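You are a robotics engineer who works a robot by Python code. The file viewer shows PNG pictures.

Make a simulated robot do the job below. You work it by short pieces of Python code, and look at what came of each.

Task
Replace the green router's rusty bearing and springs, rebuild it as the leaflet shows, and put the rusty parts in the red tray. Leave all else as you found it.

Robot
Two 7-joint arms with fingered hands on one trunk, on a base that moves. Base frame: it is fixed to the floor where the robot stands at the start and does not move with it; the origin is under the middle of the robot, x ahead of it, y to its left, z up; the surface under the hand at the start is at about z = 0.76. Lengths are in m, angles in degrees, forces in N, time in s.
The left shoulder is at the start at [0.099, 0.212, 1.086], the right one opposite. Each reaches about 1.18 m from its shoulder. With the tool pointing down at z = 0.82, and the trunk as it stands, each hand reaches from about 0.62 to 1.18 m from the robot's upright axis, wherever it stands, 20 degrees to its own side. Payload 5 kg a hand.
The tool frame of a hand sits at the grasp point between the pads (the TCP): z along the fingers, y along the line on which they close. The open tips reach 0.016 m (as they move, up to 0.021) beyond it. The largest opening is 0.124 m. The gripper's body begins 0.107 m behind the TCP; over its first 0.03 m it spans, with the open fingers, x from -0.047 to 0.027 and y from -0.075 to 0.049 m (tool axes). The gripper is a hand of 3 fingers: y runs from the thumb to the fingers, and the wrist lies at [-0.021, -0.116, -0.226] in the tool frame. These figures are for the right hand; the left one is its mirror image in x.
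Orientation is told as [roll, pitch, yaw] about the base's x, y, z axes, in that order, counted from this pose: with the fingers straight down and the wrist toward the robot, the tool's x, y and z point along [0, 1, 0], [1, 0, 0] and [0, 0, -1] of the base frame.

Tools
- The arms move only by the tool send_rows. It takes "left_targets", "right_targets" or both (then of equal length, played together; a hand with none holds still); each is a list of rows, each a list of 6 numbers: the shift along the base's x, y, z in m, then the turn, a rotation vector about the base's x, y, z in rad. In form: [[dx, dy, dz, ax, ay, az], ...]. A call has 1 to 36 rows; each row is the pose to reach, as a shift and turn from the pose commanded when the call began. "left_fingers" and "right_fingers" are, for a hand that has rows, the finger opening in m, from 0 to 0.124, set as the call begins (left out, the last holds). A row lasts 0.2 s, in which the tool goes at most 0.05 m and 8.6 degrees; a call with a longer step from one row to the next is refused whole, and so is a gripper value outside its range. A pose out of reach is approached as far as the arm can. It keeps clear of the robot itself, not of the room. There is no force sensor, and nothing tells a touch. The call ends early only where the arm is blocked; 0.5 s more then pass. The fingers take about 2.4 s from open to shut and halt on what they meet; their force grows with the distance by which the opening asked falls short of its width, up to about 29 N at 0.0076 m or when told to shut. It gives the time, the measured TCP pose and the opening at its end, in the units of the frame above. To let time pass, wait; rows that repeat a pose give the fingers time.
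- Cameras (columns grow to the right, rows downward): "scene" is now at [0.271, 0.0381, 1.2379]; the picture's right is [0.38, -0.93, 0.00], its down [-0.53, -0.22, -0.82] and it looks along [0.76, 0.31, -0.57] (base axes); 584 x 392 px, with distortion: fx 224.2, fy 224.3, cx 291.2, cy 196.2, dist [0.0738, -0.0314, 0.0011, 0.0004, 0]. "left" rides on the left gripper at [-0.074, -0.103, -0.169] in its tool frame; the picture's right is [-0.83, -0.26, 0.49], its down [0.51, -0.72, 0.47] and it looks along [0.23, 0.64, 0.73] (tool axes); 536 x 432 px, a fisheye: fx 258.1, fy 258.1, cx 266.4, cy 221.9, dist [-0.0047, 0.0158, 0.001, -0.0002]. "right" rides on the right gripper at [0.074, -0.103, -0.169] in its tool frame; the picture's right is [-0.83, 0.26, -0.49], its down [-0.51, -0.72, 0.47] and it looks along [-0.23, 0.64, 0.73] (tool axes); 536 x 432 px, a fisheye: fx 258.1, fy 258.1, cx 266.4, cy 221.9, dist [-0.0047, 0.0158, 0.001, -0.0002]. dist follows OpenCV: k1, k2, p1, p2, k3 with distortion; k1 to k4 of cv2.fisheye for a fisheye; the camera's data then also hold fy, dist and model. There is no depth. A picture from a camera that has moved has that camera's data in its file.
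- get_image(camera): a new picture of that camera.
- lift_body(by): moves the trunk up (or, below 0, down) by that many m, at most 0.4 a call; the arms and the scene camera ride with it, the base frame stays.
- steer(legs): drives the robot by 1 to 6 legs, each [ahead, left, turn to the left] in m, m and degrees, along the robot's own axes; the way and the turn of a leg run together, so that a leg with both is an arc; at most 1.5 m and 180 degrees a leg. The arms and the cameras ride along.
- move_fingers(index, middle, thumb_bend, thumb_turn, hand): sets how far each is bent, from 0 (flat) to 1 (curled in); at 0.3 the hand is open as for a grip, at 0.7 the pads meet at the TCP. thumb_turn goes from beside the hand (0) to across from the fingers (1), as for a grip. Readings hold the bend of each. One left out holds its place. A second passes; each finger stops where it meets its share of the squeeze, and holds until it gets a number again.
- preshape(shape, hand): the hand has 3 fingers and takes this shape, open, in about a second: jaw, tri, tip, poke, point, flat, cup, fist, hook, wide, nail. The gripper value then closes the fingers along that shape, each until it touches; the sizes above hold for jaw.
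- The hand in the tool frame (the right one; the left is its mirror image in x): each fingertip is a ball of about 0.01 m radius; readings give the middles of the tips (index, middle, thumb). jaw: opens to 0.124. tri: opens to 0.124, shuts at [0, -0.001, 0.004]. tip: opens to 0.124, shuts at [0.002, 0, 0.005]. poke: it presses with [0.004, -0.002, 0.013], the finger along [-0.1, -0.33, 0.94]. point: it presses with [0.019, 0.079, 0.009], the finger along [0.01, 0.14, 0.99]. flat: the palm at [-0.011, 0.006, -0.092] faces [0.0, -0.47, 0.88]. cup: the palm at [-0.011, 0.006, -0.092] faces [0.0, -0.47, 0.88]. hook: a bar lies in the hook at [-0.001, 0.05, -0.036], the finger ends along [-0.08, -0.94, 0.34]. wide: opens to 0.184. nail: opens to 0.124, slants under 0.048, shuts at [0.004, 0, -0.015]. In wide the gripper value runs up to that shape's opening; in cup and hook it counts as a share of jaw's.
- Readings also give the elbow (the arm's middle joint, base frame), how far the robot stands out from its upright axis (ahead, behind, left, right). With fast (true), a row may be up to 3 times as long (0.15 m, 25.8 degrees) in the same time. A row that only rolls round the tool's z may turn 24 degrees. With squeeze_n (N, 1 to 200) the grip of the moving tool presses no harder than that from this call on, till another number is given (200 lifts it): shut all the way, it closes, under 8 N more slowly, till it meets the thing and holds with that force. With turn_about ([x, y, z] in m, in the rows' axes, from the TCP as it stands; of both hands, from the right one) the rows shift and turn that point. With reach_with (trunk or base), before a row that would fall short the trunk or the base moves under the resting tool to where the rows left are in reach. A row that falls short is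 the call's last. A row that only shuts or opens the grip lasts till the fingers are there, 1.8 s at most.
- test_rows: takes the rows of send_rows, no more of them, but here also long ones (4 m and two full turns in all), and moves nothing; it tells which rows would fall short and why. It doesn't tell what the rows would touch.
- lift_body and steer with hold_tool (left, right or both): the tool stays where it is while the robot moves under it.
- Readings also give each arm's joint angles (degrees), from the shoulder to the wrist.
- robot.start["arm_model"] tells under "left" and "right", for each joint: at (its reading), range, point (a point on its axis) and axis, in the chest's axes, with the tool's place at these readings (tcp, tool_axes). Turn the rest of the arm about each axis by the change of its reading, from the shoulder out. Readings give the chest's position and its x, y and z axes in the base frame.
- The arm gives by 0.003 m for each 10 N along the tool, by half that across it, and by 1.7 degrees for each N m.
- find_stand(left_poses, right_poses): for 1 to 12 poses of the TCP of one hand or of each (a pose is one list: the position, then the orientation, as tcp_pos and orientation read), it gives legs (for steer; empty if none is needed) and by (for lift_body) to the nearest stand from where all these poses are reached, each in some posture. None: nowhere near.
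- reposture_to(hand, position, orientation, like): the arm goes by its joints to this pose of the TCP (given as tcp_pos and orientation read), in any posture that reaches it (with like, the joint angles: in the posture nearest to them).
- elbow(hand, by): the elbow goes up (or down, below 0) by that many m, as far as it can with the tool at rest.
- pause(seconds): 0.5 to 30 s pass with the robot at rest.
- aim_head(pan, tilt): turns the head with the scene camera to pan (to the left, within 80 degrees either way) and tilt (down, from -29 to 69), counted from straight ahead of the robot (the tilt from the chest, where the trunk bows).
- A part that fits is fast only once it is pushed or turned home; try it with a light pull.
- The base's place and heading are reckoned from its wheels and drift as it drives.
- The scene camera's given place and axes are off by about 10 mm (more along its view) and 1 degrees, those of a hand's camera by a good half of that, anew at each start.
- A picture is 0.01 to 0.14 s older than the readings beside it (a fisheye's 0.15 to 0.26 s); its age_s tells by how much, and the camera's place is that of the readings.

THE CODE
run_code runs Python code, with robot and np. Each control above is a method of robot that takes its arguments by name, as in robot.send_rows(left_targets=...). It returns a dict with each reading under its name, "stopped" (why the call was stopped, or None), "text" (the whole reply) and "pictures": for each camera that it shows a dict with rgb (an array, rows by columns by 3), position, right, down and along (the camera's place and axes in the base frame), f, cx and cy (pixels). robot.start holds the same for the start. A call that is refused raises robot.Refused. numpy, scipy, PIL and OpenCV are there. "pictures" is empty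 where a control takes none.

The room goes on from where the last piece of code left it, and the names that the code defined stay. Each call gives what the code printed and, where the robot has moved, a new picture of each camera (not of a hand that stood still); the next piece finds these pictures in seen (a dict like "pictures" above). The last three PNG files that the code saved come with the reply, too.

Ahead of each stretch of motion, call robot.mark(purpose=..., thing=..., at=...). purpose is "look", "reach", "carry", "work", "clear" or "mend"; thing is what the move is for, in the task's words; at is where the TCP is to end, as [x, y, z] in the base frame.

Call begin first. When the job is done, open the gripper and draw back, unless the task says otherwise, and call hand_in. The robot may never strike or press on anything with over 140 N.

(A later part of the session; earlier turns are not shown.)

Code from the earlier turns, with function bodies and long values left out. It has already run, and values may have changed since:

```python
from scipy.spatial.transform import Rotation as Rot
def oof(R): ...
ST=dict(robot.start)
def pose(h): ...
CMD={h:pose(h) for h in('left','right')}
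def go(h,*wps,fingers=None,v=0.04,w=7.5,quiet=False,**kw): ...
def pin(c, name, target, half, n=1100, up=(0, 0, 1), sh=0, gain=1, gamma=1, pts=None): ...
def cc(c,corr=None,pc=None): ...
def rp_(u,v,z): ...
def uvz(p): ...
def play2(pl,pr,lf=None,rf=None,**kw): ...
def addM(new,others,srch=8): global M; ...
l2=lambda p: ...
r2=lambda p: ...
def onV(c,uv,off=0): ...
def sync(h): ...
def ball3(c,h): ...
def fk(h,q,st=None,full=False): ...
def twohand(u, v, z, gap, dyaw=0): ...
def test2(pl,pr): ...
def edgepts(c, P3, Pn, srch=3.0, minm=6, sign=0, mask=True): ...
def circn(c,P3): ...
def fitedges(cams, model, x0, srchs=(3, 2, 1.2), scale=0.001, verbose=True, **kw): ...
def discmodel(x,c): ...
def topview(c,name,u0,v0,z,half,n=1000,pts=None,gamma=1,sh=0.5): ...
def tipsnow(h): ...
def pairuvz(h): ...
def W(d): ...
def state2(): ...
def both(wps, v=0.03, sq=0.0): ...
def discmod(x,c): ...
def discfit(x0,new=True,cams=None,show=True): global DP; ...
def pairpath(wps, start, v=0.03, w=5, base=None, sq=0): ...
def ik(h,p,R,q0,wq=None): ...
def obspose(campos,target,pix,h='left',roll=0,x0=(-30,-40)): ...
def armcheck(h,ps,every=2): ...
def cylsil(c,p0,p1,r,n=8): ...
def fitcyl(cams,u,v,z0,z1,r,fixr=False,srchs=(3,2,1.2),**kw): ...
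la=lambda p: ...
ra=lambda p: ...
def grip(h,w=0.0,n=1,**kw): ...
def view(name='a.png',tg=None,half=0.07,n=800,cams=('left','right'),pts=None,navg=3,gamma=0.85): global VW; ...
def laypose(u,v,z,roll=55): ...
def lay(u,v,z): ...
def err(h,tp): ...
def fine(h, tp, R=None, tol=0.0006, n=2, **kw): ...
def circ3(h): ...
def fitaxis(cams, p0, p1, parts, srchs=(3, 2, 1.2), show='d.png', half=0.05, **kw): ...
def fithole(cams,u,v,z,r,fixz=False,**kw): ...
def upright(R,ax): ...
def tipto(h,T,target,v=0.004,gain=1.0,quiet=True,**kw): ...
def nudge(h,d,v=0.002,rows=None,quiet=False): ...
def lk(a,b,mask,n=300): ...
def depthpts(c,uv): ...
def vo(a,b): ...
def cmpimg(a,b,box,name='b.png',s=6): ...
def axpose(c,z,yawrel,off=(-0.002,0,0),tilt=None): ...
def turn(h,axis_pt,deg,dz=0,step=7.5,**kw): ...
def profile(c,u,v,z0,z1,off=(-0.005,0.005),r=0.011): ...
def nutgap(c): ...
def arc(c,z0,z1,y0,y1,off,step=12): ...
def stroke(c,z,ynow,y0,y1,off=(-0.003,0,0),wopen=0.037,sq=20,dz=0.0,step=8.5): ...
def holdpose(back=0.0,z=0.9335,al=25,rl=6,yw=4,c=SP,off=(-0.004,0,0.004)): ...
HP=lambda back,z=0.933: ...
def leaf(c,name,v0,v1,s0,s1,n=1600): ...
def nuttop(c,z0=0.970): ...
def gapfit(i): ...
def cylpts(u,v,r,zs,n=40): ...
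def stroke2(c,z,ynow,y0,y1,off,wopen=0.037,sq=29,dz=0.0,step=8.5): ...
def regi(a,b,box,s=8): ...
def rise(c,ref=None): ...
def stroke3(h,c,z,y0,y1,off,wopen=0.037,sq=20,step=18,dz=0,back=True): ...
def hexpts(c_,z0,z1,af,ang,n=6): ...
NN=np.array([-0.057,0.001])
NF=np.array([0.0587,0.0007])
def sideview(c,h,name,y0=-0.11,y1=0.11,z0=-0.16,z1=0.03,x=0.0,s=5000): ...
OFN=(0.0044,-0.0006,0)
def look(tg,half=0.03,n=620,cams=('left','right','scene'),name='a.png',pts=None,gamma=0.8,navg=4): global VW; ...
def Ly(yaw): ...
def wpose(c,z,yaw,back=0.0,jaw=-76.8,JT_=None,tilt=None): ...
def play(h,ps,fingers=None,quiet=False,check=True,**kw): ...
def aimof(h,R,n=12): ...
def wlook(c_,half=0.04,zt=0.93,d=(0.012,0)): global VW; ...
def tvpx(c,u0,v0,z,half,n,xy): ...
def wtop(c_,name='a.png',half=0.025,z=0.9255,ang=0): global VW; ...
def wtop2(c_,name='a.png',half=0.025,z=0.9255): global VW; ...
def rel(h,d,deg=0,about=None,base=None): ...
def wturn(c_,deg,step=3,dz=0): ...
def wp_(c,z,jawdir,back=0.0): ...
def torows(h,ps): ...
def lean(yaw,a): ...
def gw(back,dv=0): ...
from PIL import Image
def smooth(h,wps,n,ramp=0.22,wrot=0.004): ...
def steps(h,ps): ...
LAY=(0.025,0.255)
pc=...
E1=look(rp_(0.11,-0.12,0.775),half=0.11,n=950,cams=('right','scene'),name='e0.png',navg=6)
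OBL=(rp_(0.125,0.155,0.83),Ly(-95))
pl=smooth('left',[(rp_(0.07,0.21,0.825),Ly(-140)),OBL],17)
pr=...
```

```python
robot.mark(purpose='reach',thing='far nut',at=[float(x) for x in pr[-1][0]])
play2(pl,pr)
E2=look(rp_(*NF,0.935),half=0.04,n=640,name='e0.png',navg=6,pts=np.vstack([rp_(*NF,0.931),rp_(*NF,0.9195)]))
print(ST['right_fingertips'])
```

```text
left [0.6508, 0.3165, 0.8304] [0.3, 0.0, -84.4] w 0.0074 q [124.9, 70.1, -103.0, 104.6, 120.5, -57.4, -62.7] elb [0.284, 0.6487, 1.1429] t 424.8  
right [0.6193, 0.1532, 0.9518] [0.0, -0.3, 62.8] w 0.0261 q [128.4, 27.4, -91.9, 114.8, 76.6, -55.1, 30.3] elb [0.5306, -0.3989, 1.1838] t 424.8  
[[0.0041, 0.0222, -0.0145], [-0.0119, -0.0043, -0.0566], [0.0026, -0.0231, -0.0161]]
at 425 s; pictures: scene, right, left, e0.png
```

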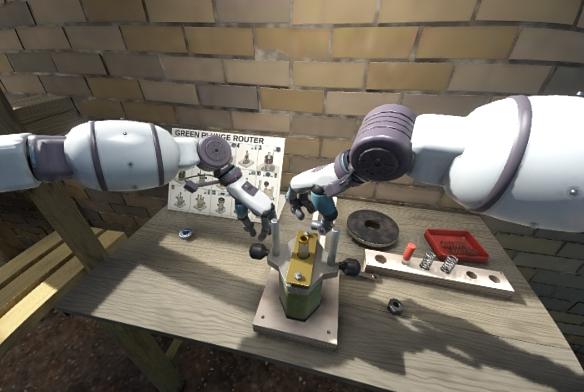

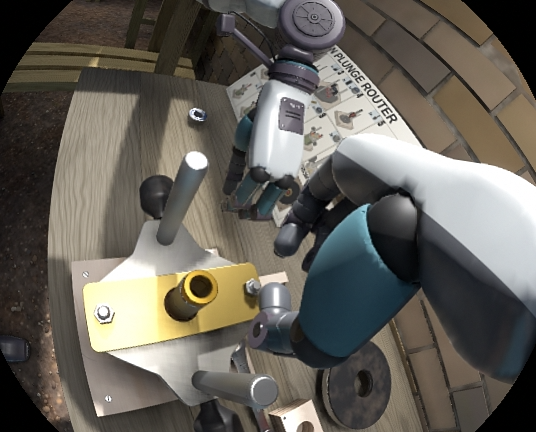

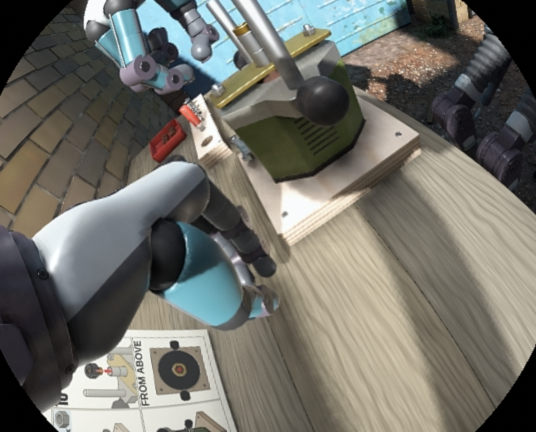

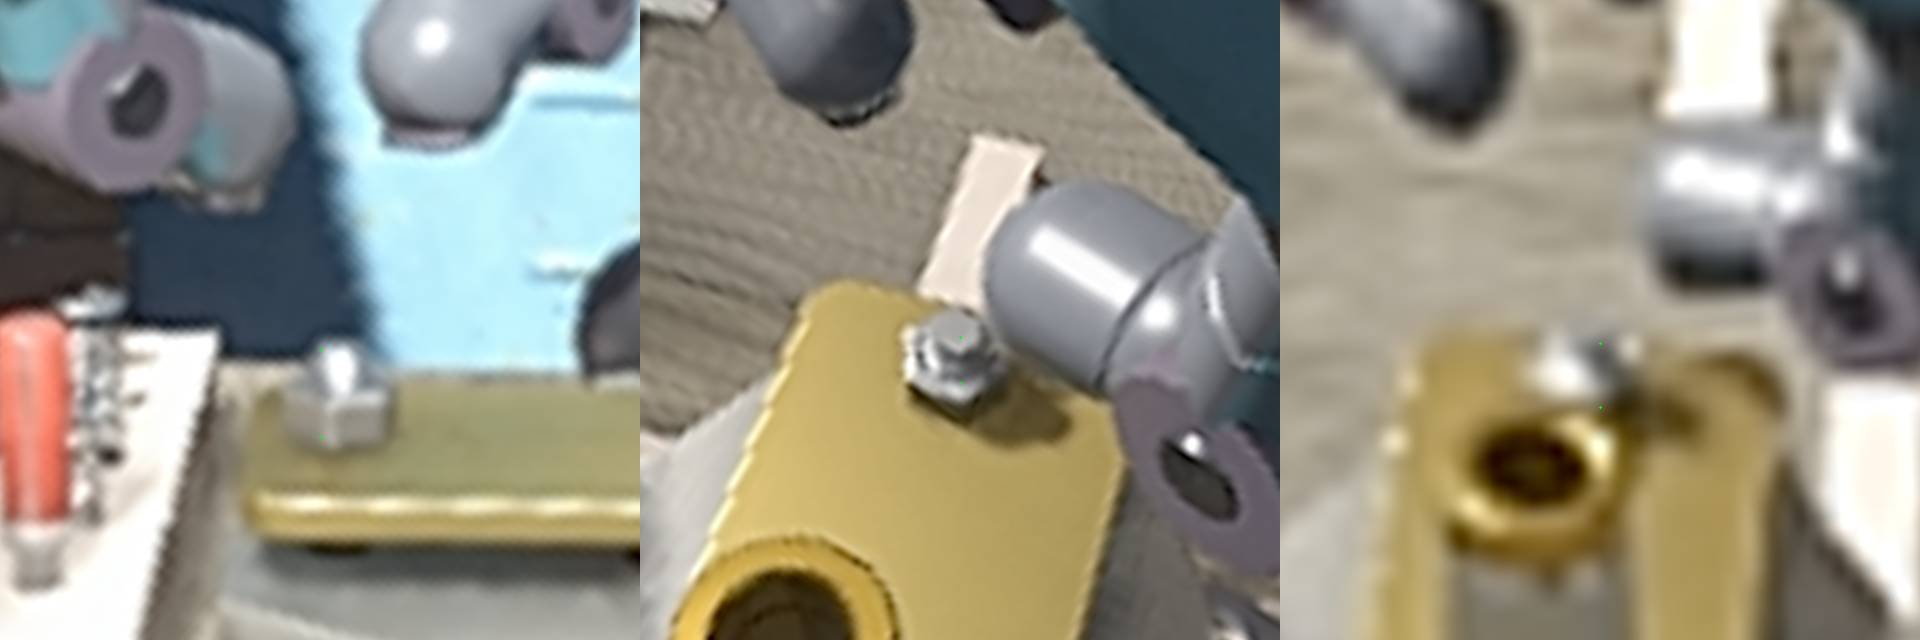

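```python
NF=np.array([0.0584,0.0012])
robot.mark(purpose='work',thing='far nut',at=[float(x) for x in axpose(NF,0.917,52,OFN)[0]])
go('right',axpose(NF,0.9168,52,OFN),v=0.013,fingers=0.021,quiet=True)
print(pose('right')[0][2])
play('right',[CMD['right']]+arc(NF,0.9168,0.917,52,150,OFN,17),fingers=0,squeeze_n=12)
print(ST['right_fingertips'])
play('right',[CMD['right']]+arc(NF,0.917,0.917,150,30,OFN,18),fingers=0.021)
E3=look(rp_(*NF,0.928),half=0.03,n=640,name='e0.png',navg=6)
```

```text
0.9193
right [0.6149, 0.1589, 0.9201] [-0.4, -0.4, 160.9] w 0.0056 q [120.1, 11.2, -85.4, 83.8, 123.7, -91.8, -86.9] elb [0.5637, -0.2715, 1.1197] t 429.6  
[[0.0055, 0.0133, -0.0141], [-0.0125, -0.0033, -0.0708], [0.0025, -0.0155, -0.0162]]
right [0.6177, 0.1497, 0.9186] [0.2, -0.1, 40.8] w 0.0211 q [123.9, 25.5, -91.1, 118.9, 59.1, -67.6, 59.3] elb [0.5368, -0.3827, 1.1521] t 433.2
at 433 s; pictures: scene, right, e0.png
```

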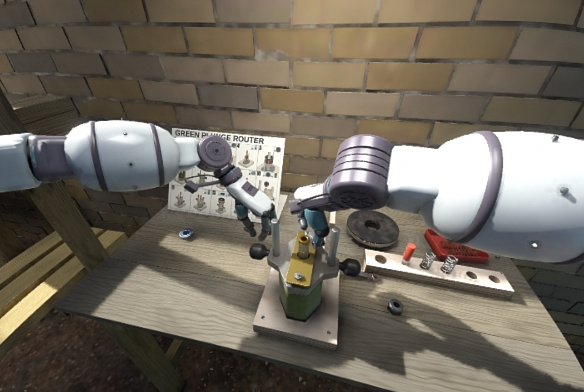

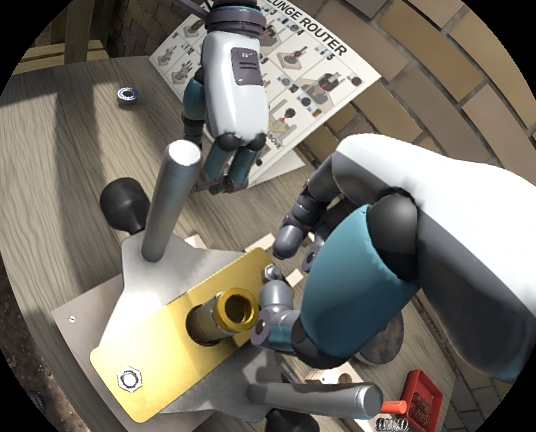

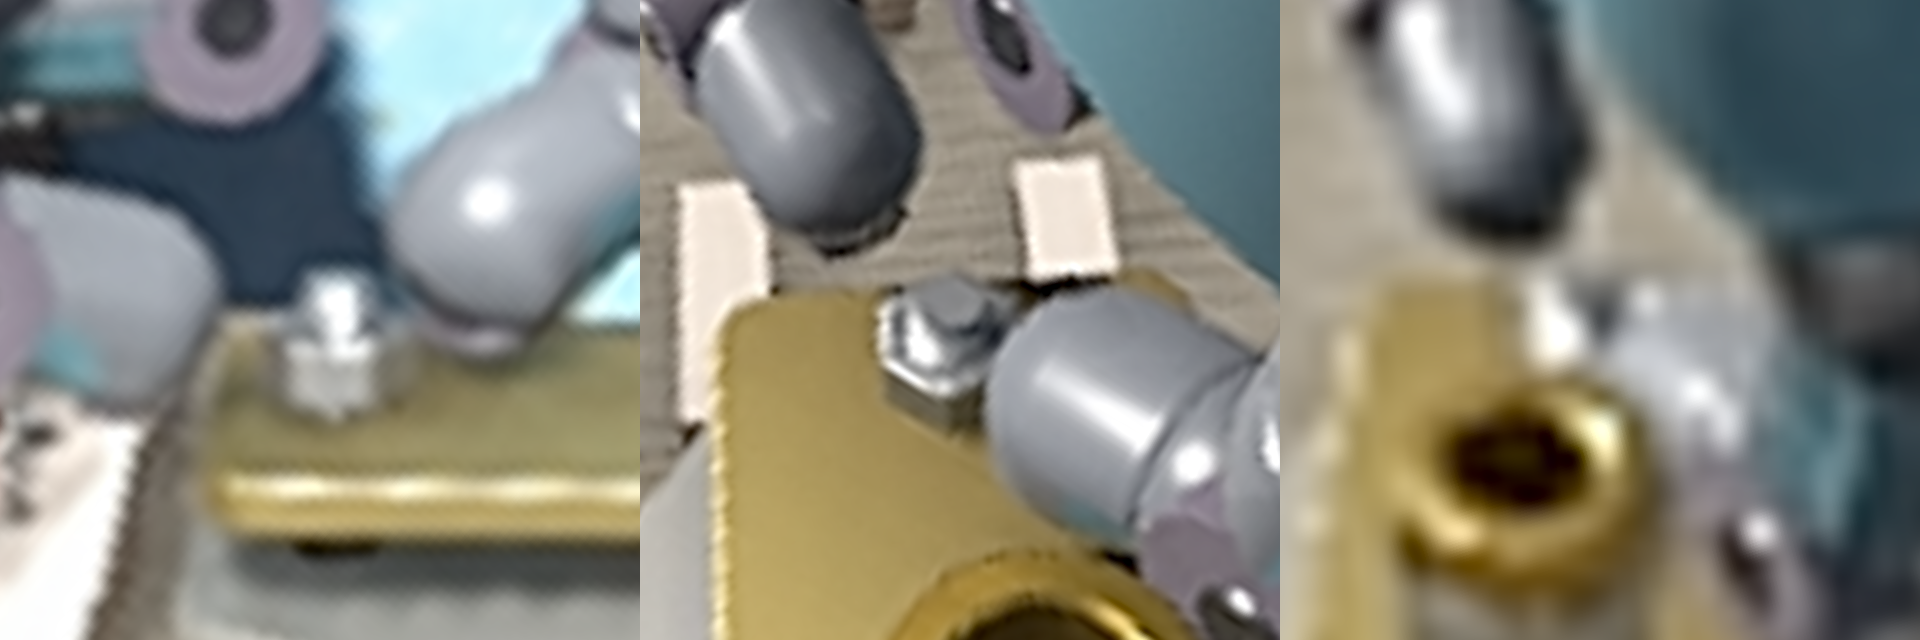

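```python
def strokeN(c,z,y0,y1,sq=12,wopen=0.021,dz=0.0,back=True,step=17.2,h='right',off=OFN):
    play(h,[axpose(c,z,y0,off)]+arc(c,z,z+dz,y0,y1,off,step),fingers=0,squeeze_n=sq,quiet=True)
    s='z %.4f yaw %.1f w %.4f'%(pose(h)[0][2],ST[h+'_orientation'][2],ST[h+'_gripper_width'])
    if back: play(h,[CMD[h]]+arc(c,z+dz,z+dz,y1,y0,off,step),fingers=wopen,quiet=True)
    print(s,'| back z %.4f'%pose(h)[0][2],ST['clock'])
for i in range(3): strokeN(NF,0.9156+0.0003*i,30,150,dz=0.0003)
E4=look(rp_(*NF,0.928),half=0.03,n=640,name='e0.png',navg=6)
def cmp2(A,B,tg,half=0.02,n=480,name='e1.png'):
    Image.fromarray(np.hstack([pin(cc(X[k]),None,tg,half,n,sh=0.8,gamma=0.9) for k in ('left','right') for X in (A,B)])).save(name)
cmp2(E3,E4,rp_(*NF,0.926))
```

```text
z 0.9179 yaw 160.7 w 0.0071 | back z 0.9165 438.3
z 0.9178 yaw 160.9 w 0.0074 | back z 0.9166 444.2
z 0.9197 yaw 160.7 w 0.0065 | back z 0.9177 450.3
at 450 s; pictures: scene, e0.png, e1.png
```

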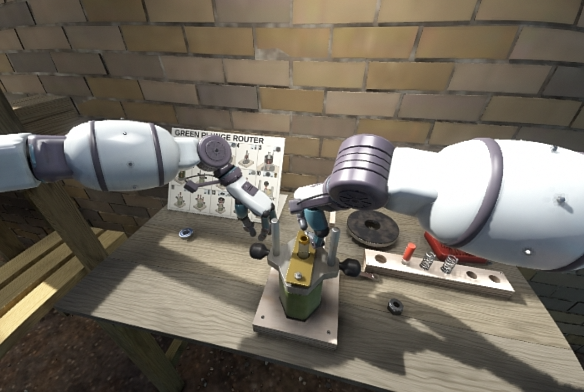

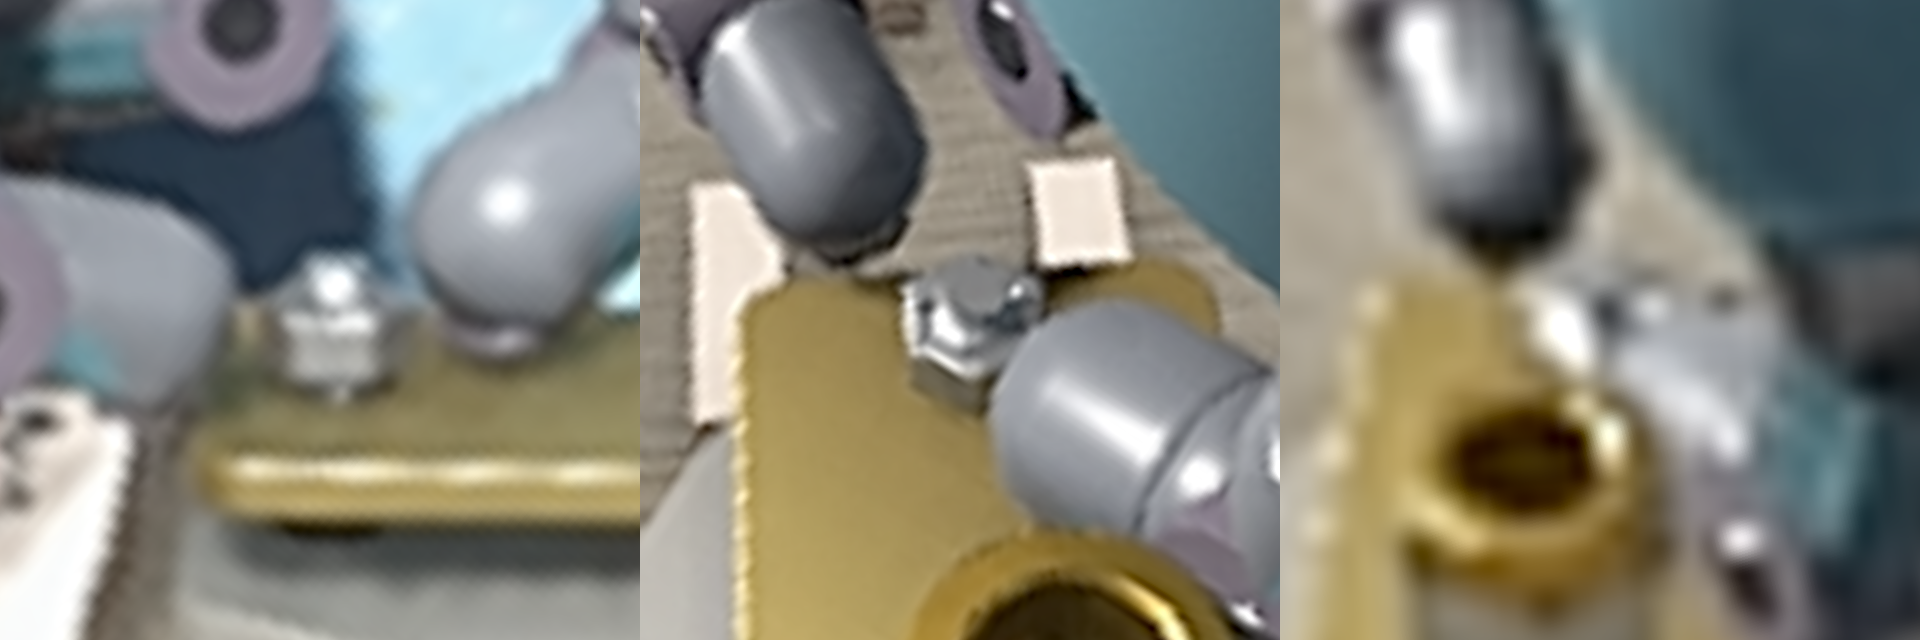

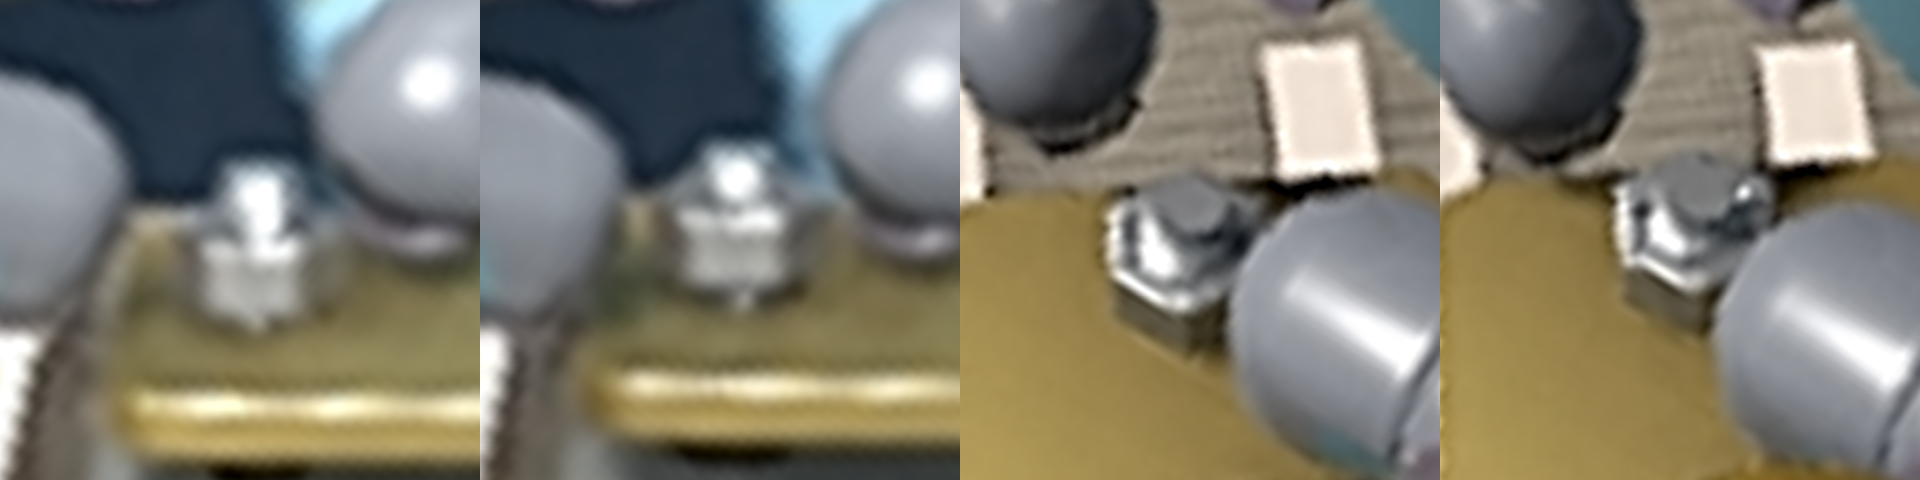

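```python
for i in range(6): strokeN(NF,0.9162,30,150,dz=0.0004)
E5=look(rp_(*NF,0.928),half=0.03,n=640,name='e0.png',navg=6)
cmp2(E4,E5,rp_(*NF,0.926))
```

```text
z 0.9177 yaw 160.8 w 0.0071 | back z 0.9171 456.2
z 0.9186 yaw 160.7 w 0.0072 | back z 0.9171 462.2
z 0.9187 yaw 160.9 w 0.0056 | back z 0.9172 468.3
z 0.9187 yaw 160.8 w 0.0056 | back z 0.9174 474.4
z 0.9171 yaw 160.8 w 0.0067 | back z 0.9181 480.3
z 0.9183 yaw 161.1 w 0.0070 | back z 0.9181 486.4
at 486 s; pictures: scene, e0.png, e1.png
```

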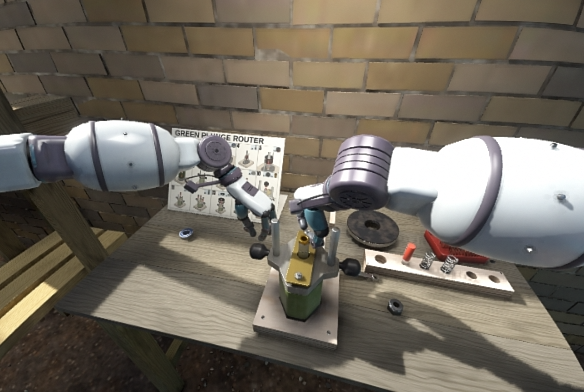

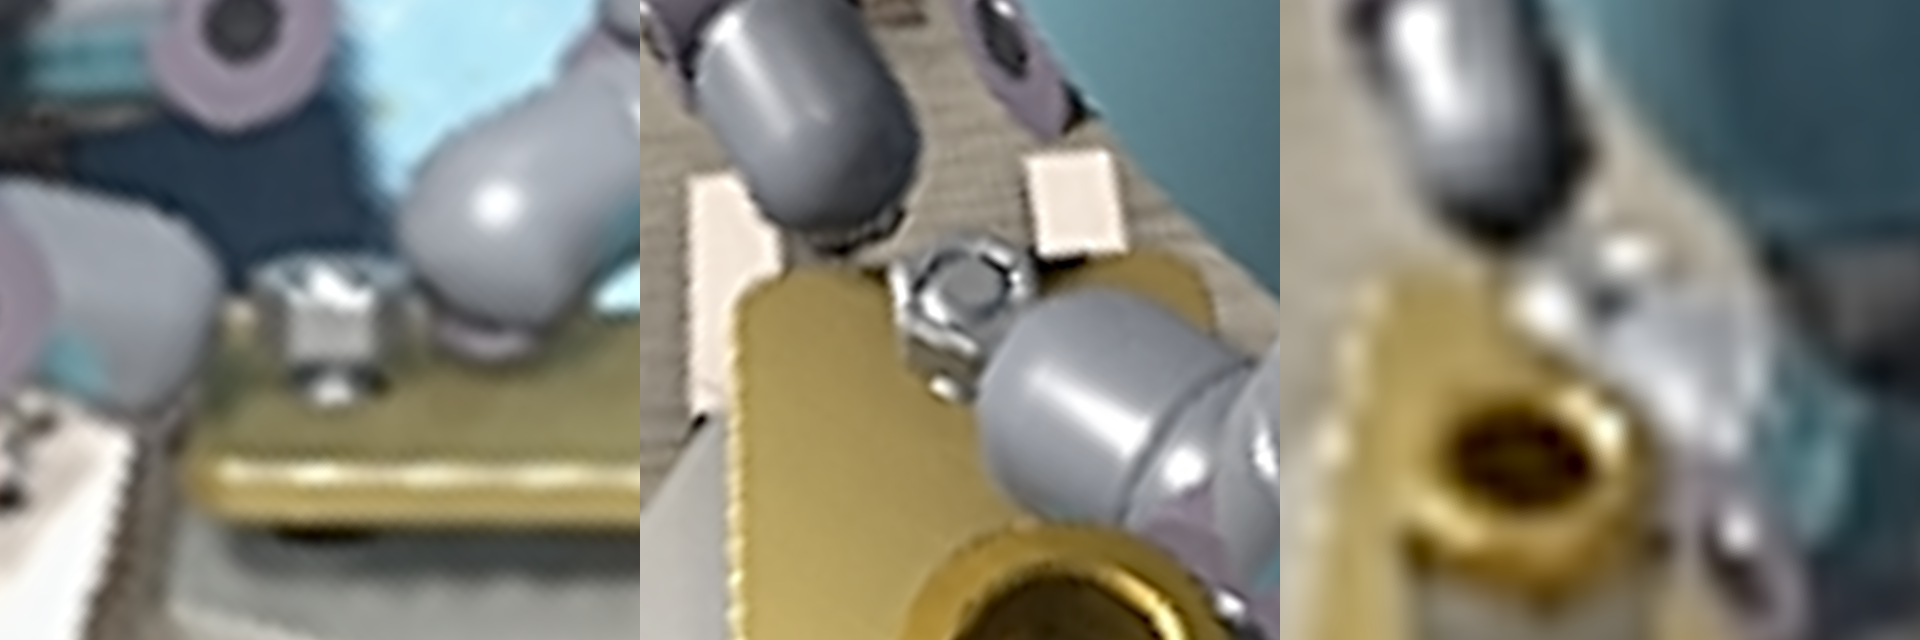

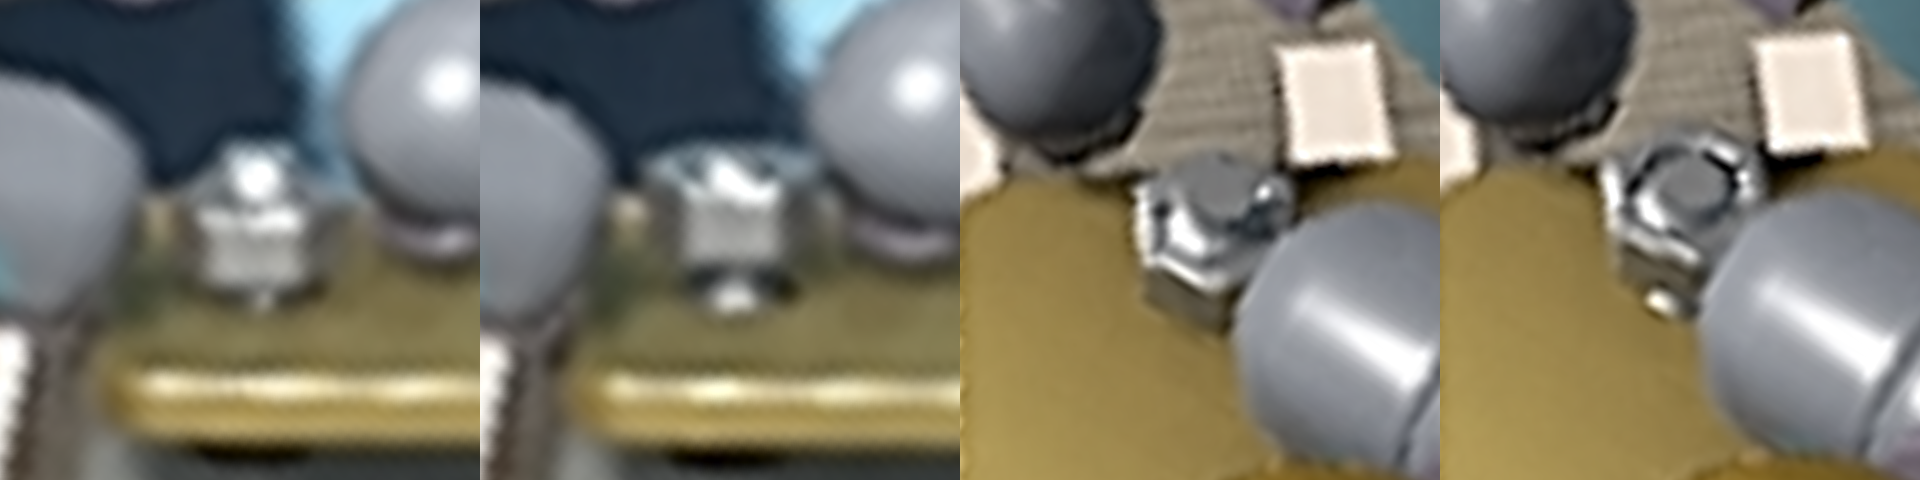

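```python
for i in range(3): strokeN(NF,0.9168,30,150,dz=0.0004)
E6=look(rp_(*NF,0.928),half=0.03,n=640,name='e0.png',navg=6)
cmp2(E5,E6,rp_(*NF,0.926))
```

```text
z 0.9182 yaw 160.9 w 0.0070 | back z 0.9194 492.6
z 0.9190 yaw 160.8 w 0.0075 | back z 0.9185 498.7
z 0.9184 yaw 161.1 w 0.0078 | back z 0.9173 504.8
at 505 s; pictures: scene, e0.png, e1.png
```

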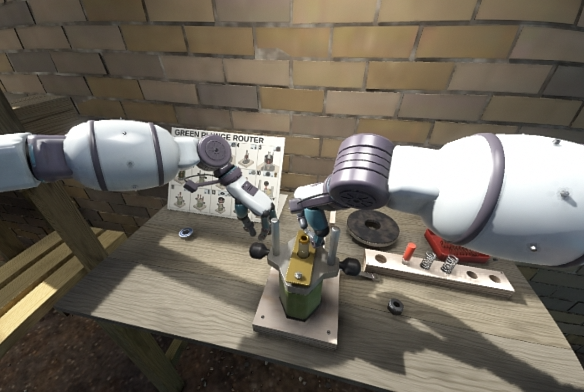

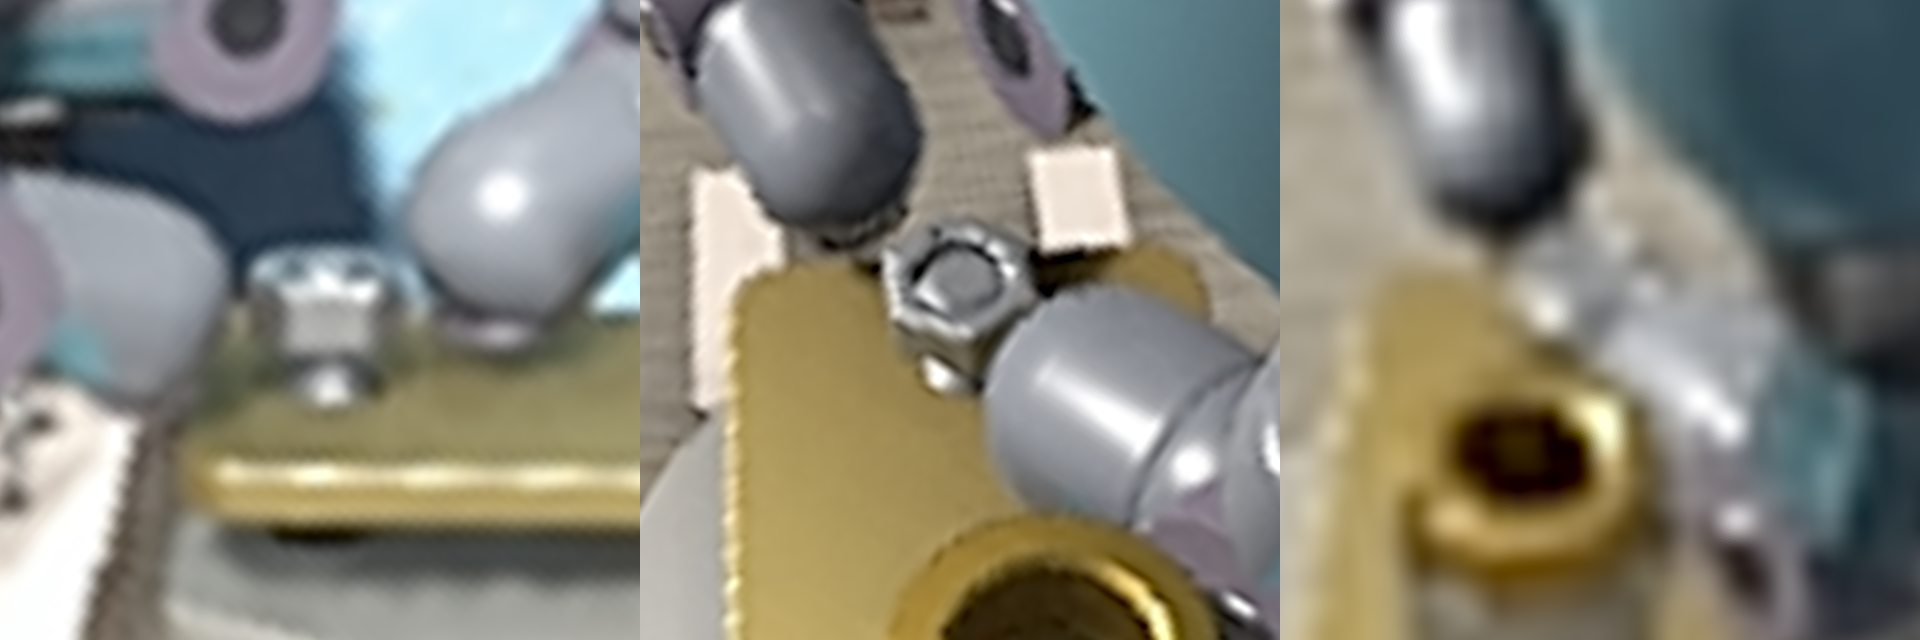

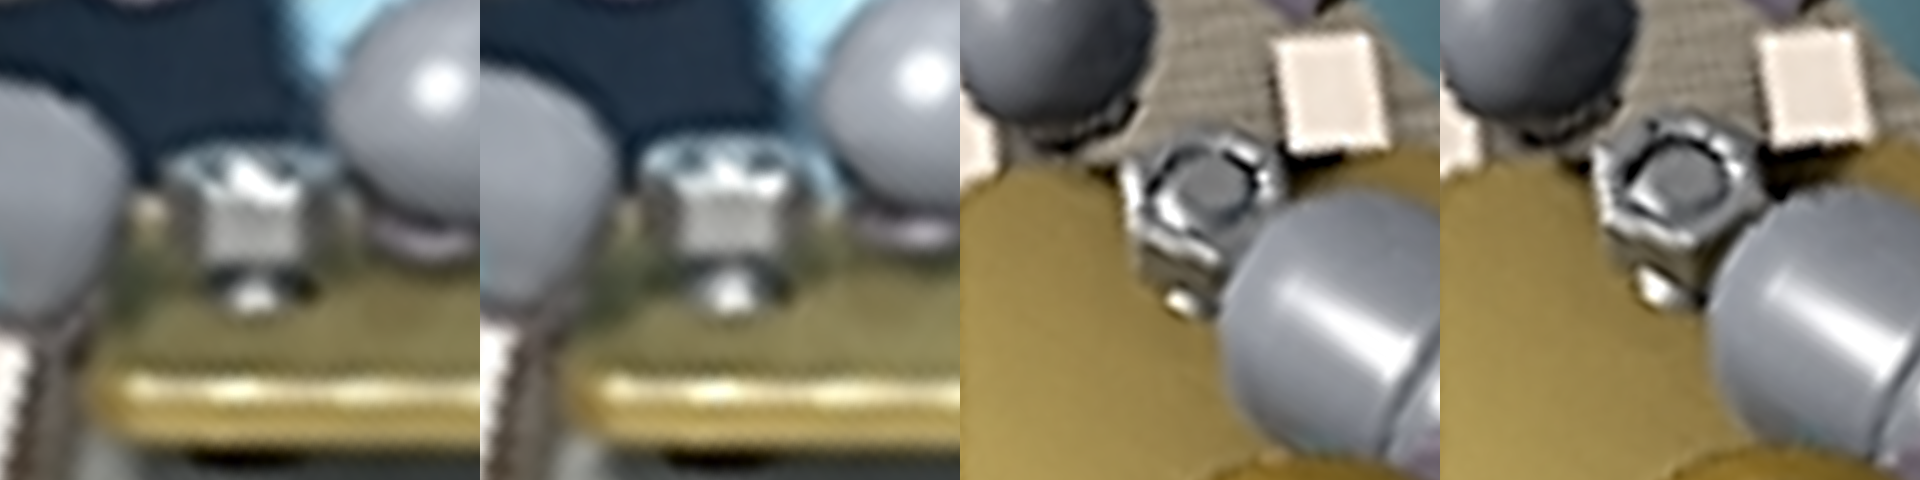

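```python
play('right',[axpose(NF,0.919,30,OFN)],quiet=True)
play('right',[CMD['right']]+arc(NF,0.919,0.9198,30,90,OFN,15)+[axpose(NF,z,90,OFN) for z in (0.9215,0.9235)],fingers=0,squeeze_n=8)
print(ST['right_fingertips'])
E7=look(rp_(*NF,0.928),half=0.03,n=640,name='e0.png',navg=6)
```

```text
right [0.6177, 0.155, 0.9227] [0.2, 0.0, 100.9] w 0.0069 q [118.8, 24.6, -84.3, 103.2, 102.6, -60.8, -26.2] elb [0.5363, -0.3787, 1.1129] t 507.9  
[[0.0061, 0.0119, -0.0141], [-0.0118, -0.0019, -0.0711], [0.0035, -0.0151, -0.0181]]
at 508 s; pictures: scene, right, e0.png
```

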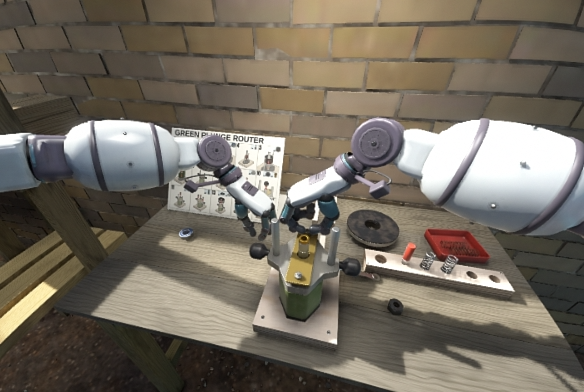

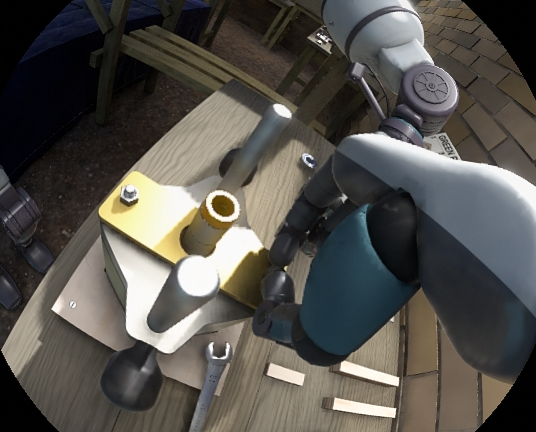

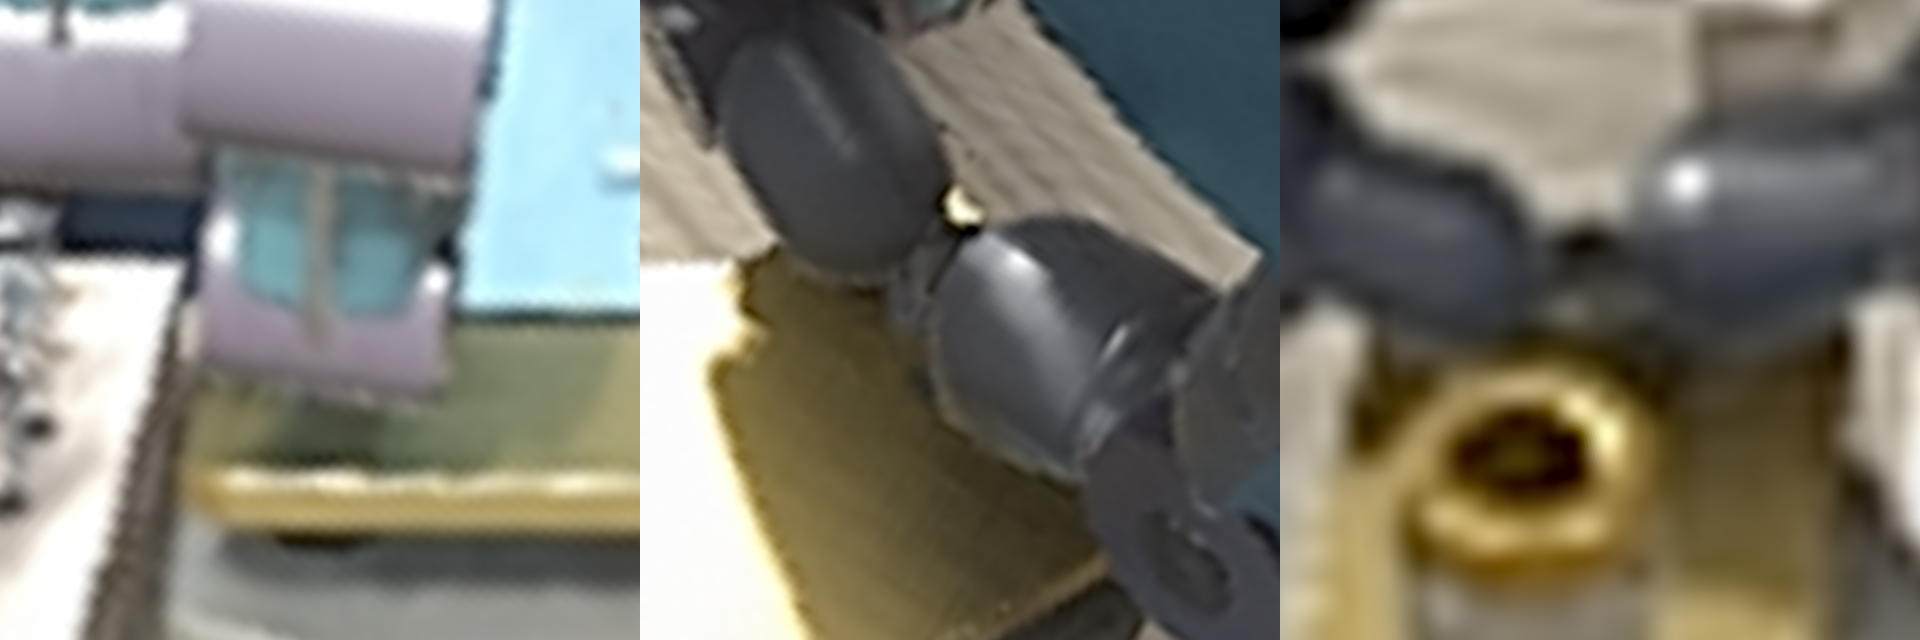

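```python
play('right',arc(NF,0.9235,0.9238,90,150,OFN,15))
print(ST['right_fingertips'])
E7=look(rp_(*NF,0.928),half=0.03,n=640,name='e0.png',navg=6)
```

```text
right [0.6148, 0.1576, 0.9256] [-0.2, -0.6, 160.9] w 0.005 q [116.5, 10.8, -80.5, 83.5, 120.2, -95.2, -84.9] elb [0.5613, -0.2688, 1.0996] t 509.3  
[[0.0064, 0.0095, -0.0162], [-0.0118, -0.0019, -0.0711], [0.0029, -0.0162, -0.0161]]
at 509 s; pictures: scene, right, e0.png
```

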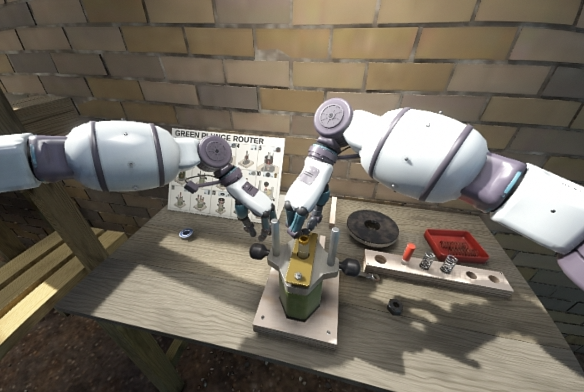

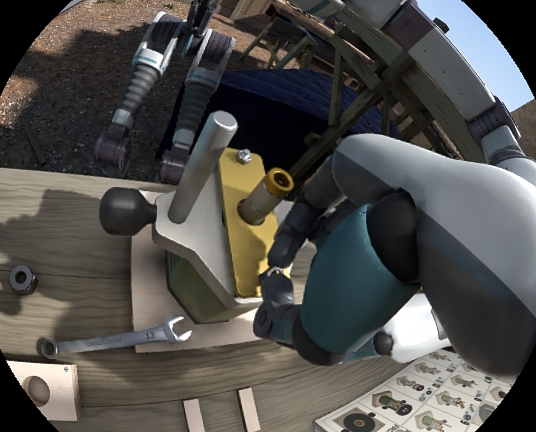

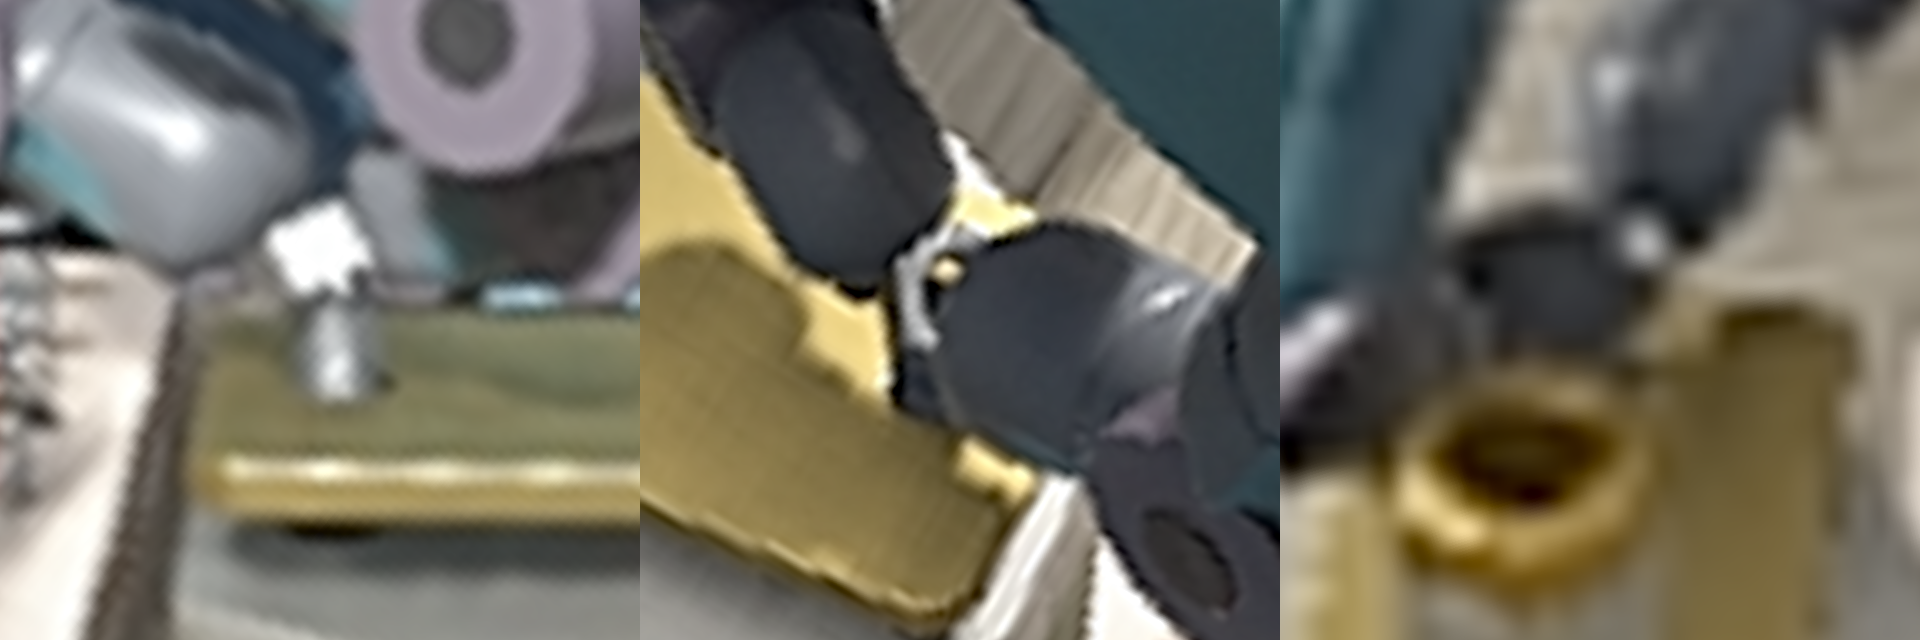

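```python
robot.mark(purpose='mend',thing='far nut',at=[float(x) for x in axpose(NF,0.919,150,OFN)[0]])
NF2=NF+np.array([-0.0005,0.0])
play('right',[axpose(NF2,z,150,OFN) for z in (0.9228,0.9215,0.9203,0.9192)],fingers=0,squeeze_n=2)
print(ST['right_fingertips'])
E7=look(rp_(*NF,0.928),half=0.03,n=640,name='e0.png',navg=6)
```

```text
right [0.6152, 0.1574, 0.9236] [-0.1, 0.0, 160.9] w 0.0061 q [116.5, 10.8, -80.7, 83.7, 119.8, -95.1, -84.6] elb [0.5613, -0.2688, 1.0996] t 510.6  
[[0.006, 0.0108, -0.0147], [-0.0121, -0.0037, -0.0638], [0.0027, -0.0158, -0.0172]]
at 511 s; pictures: scene, e0.png
```

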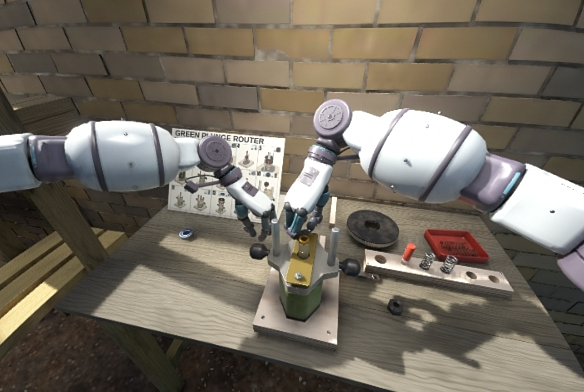

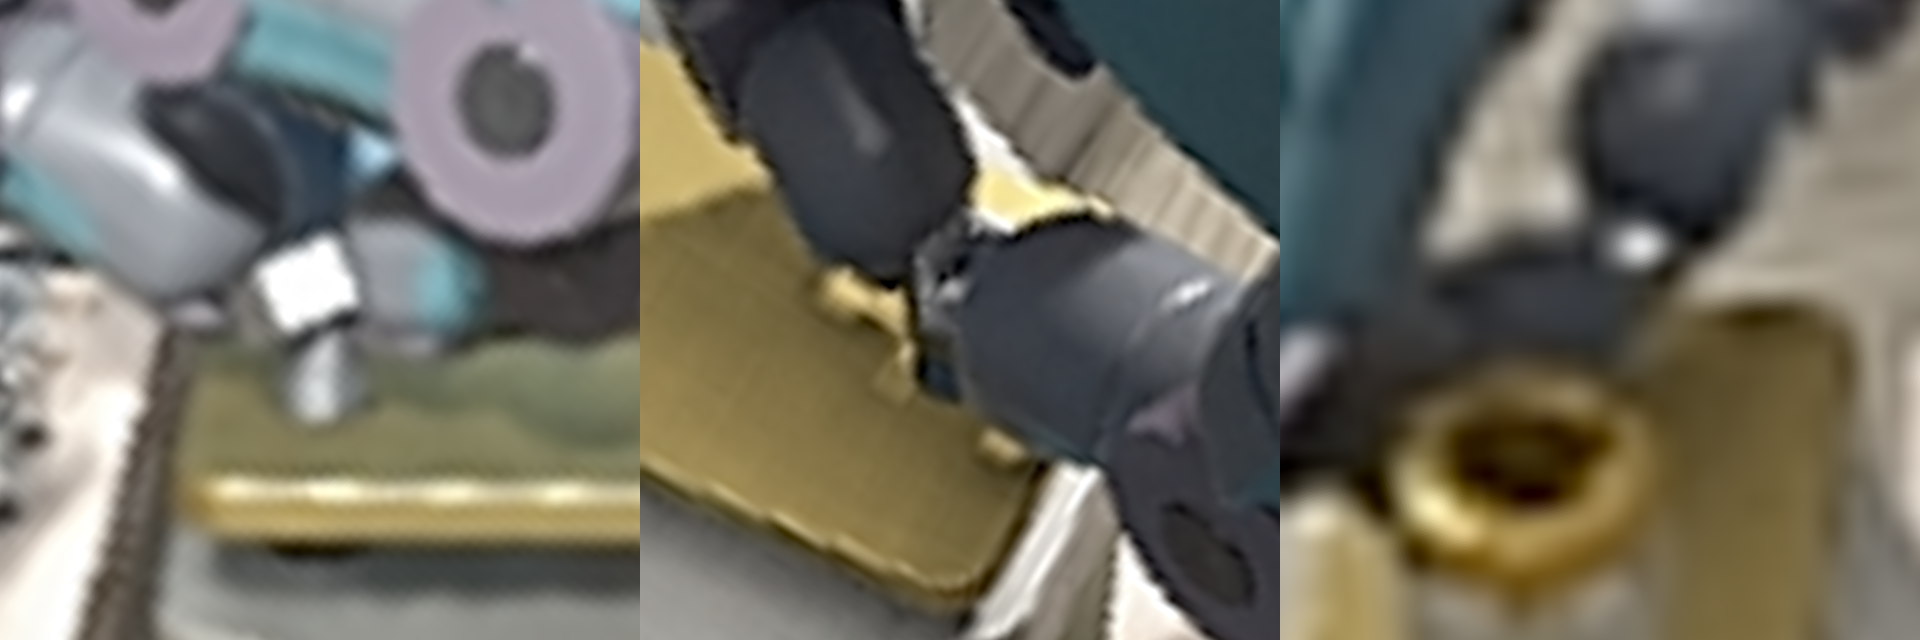

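```python
play('right',[axpose(NF,0.9198,150,OFN)],fingers=0.021,squeeze_n=8)
E7=look(rp_(*NF,0.928),half=0.03,n=640,name='e0.png',navg=6)
```

```text
right [0.6159, 0.1582, 0.9193] [0.1, -0.1, 160.6] w 0.0233 q [116.3, 10.7, -80.8, 83.6, 119.6, -95.0, -84.8] elb [0.5614, -0.2642, 1.0916] t 512.0
at 512 s; pictures: scene, right, e0.png
```

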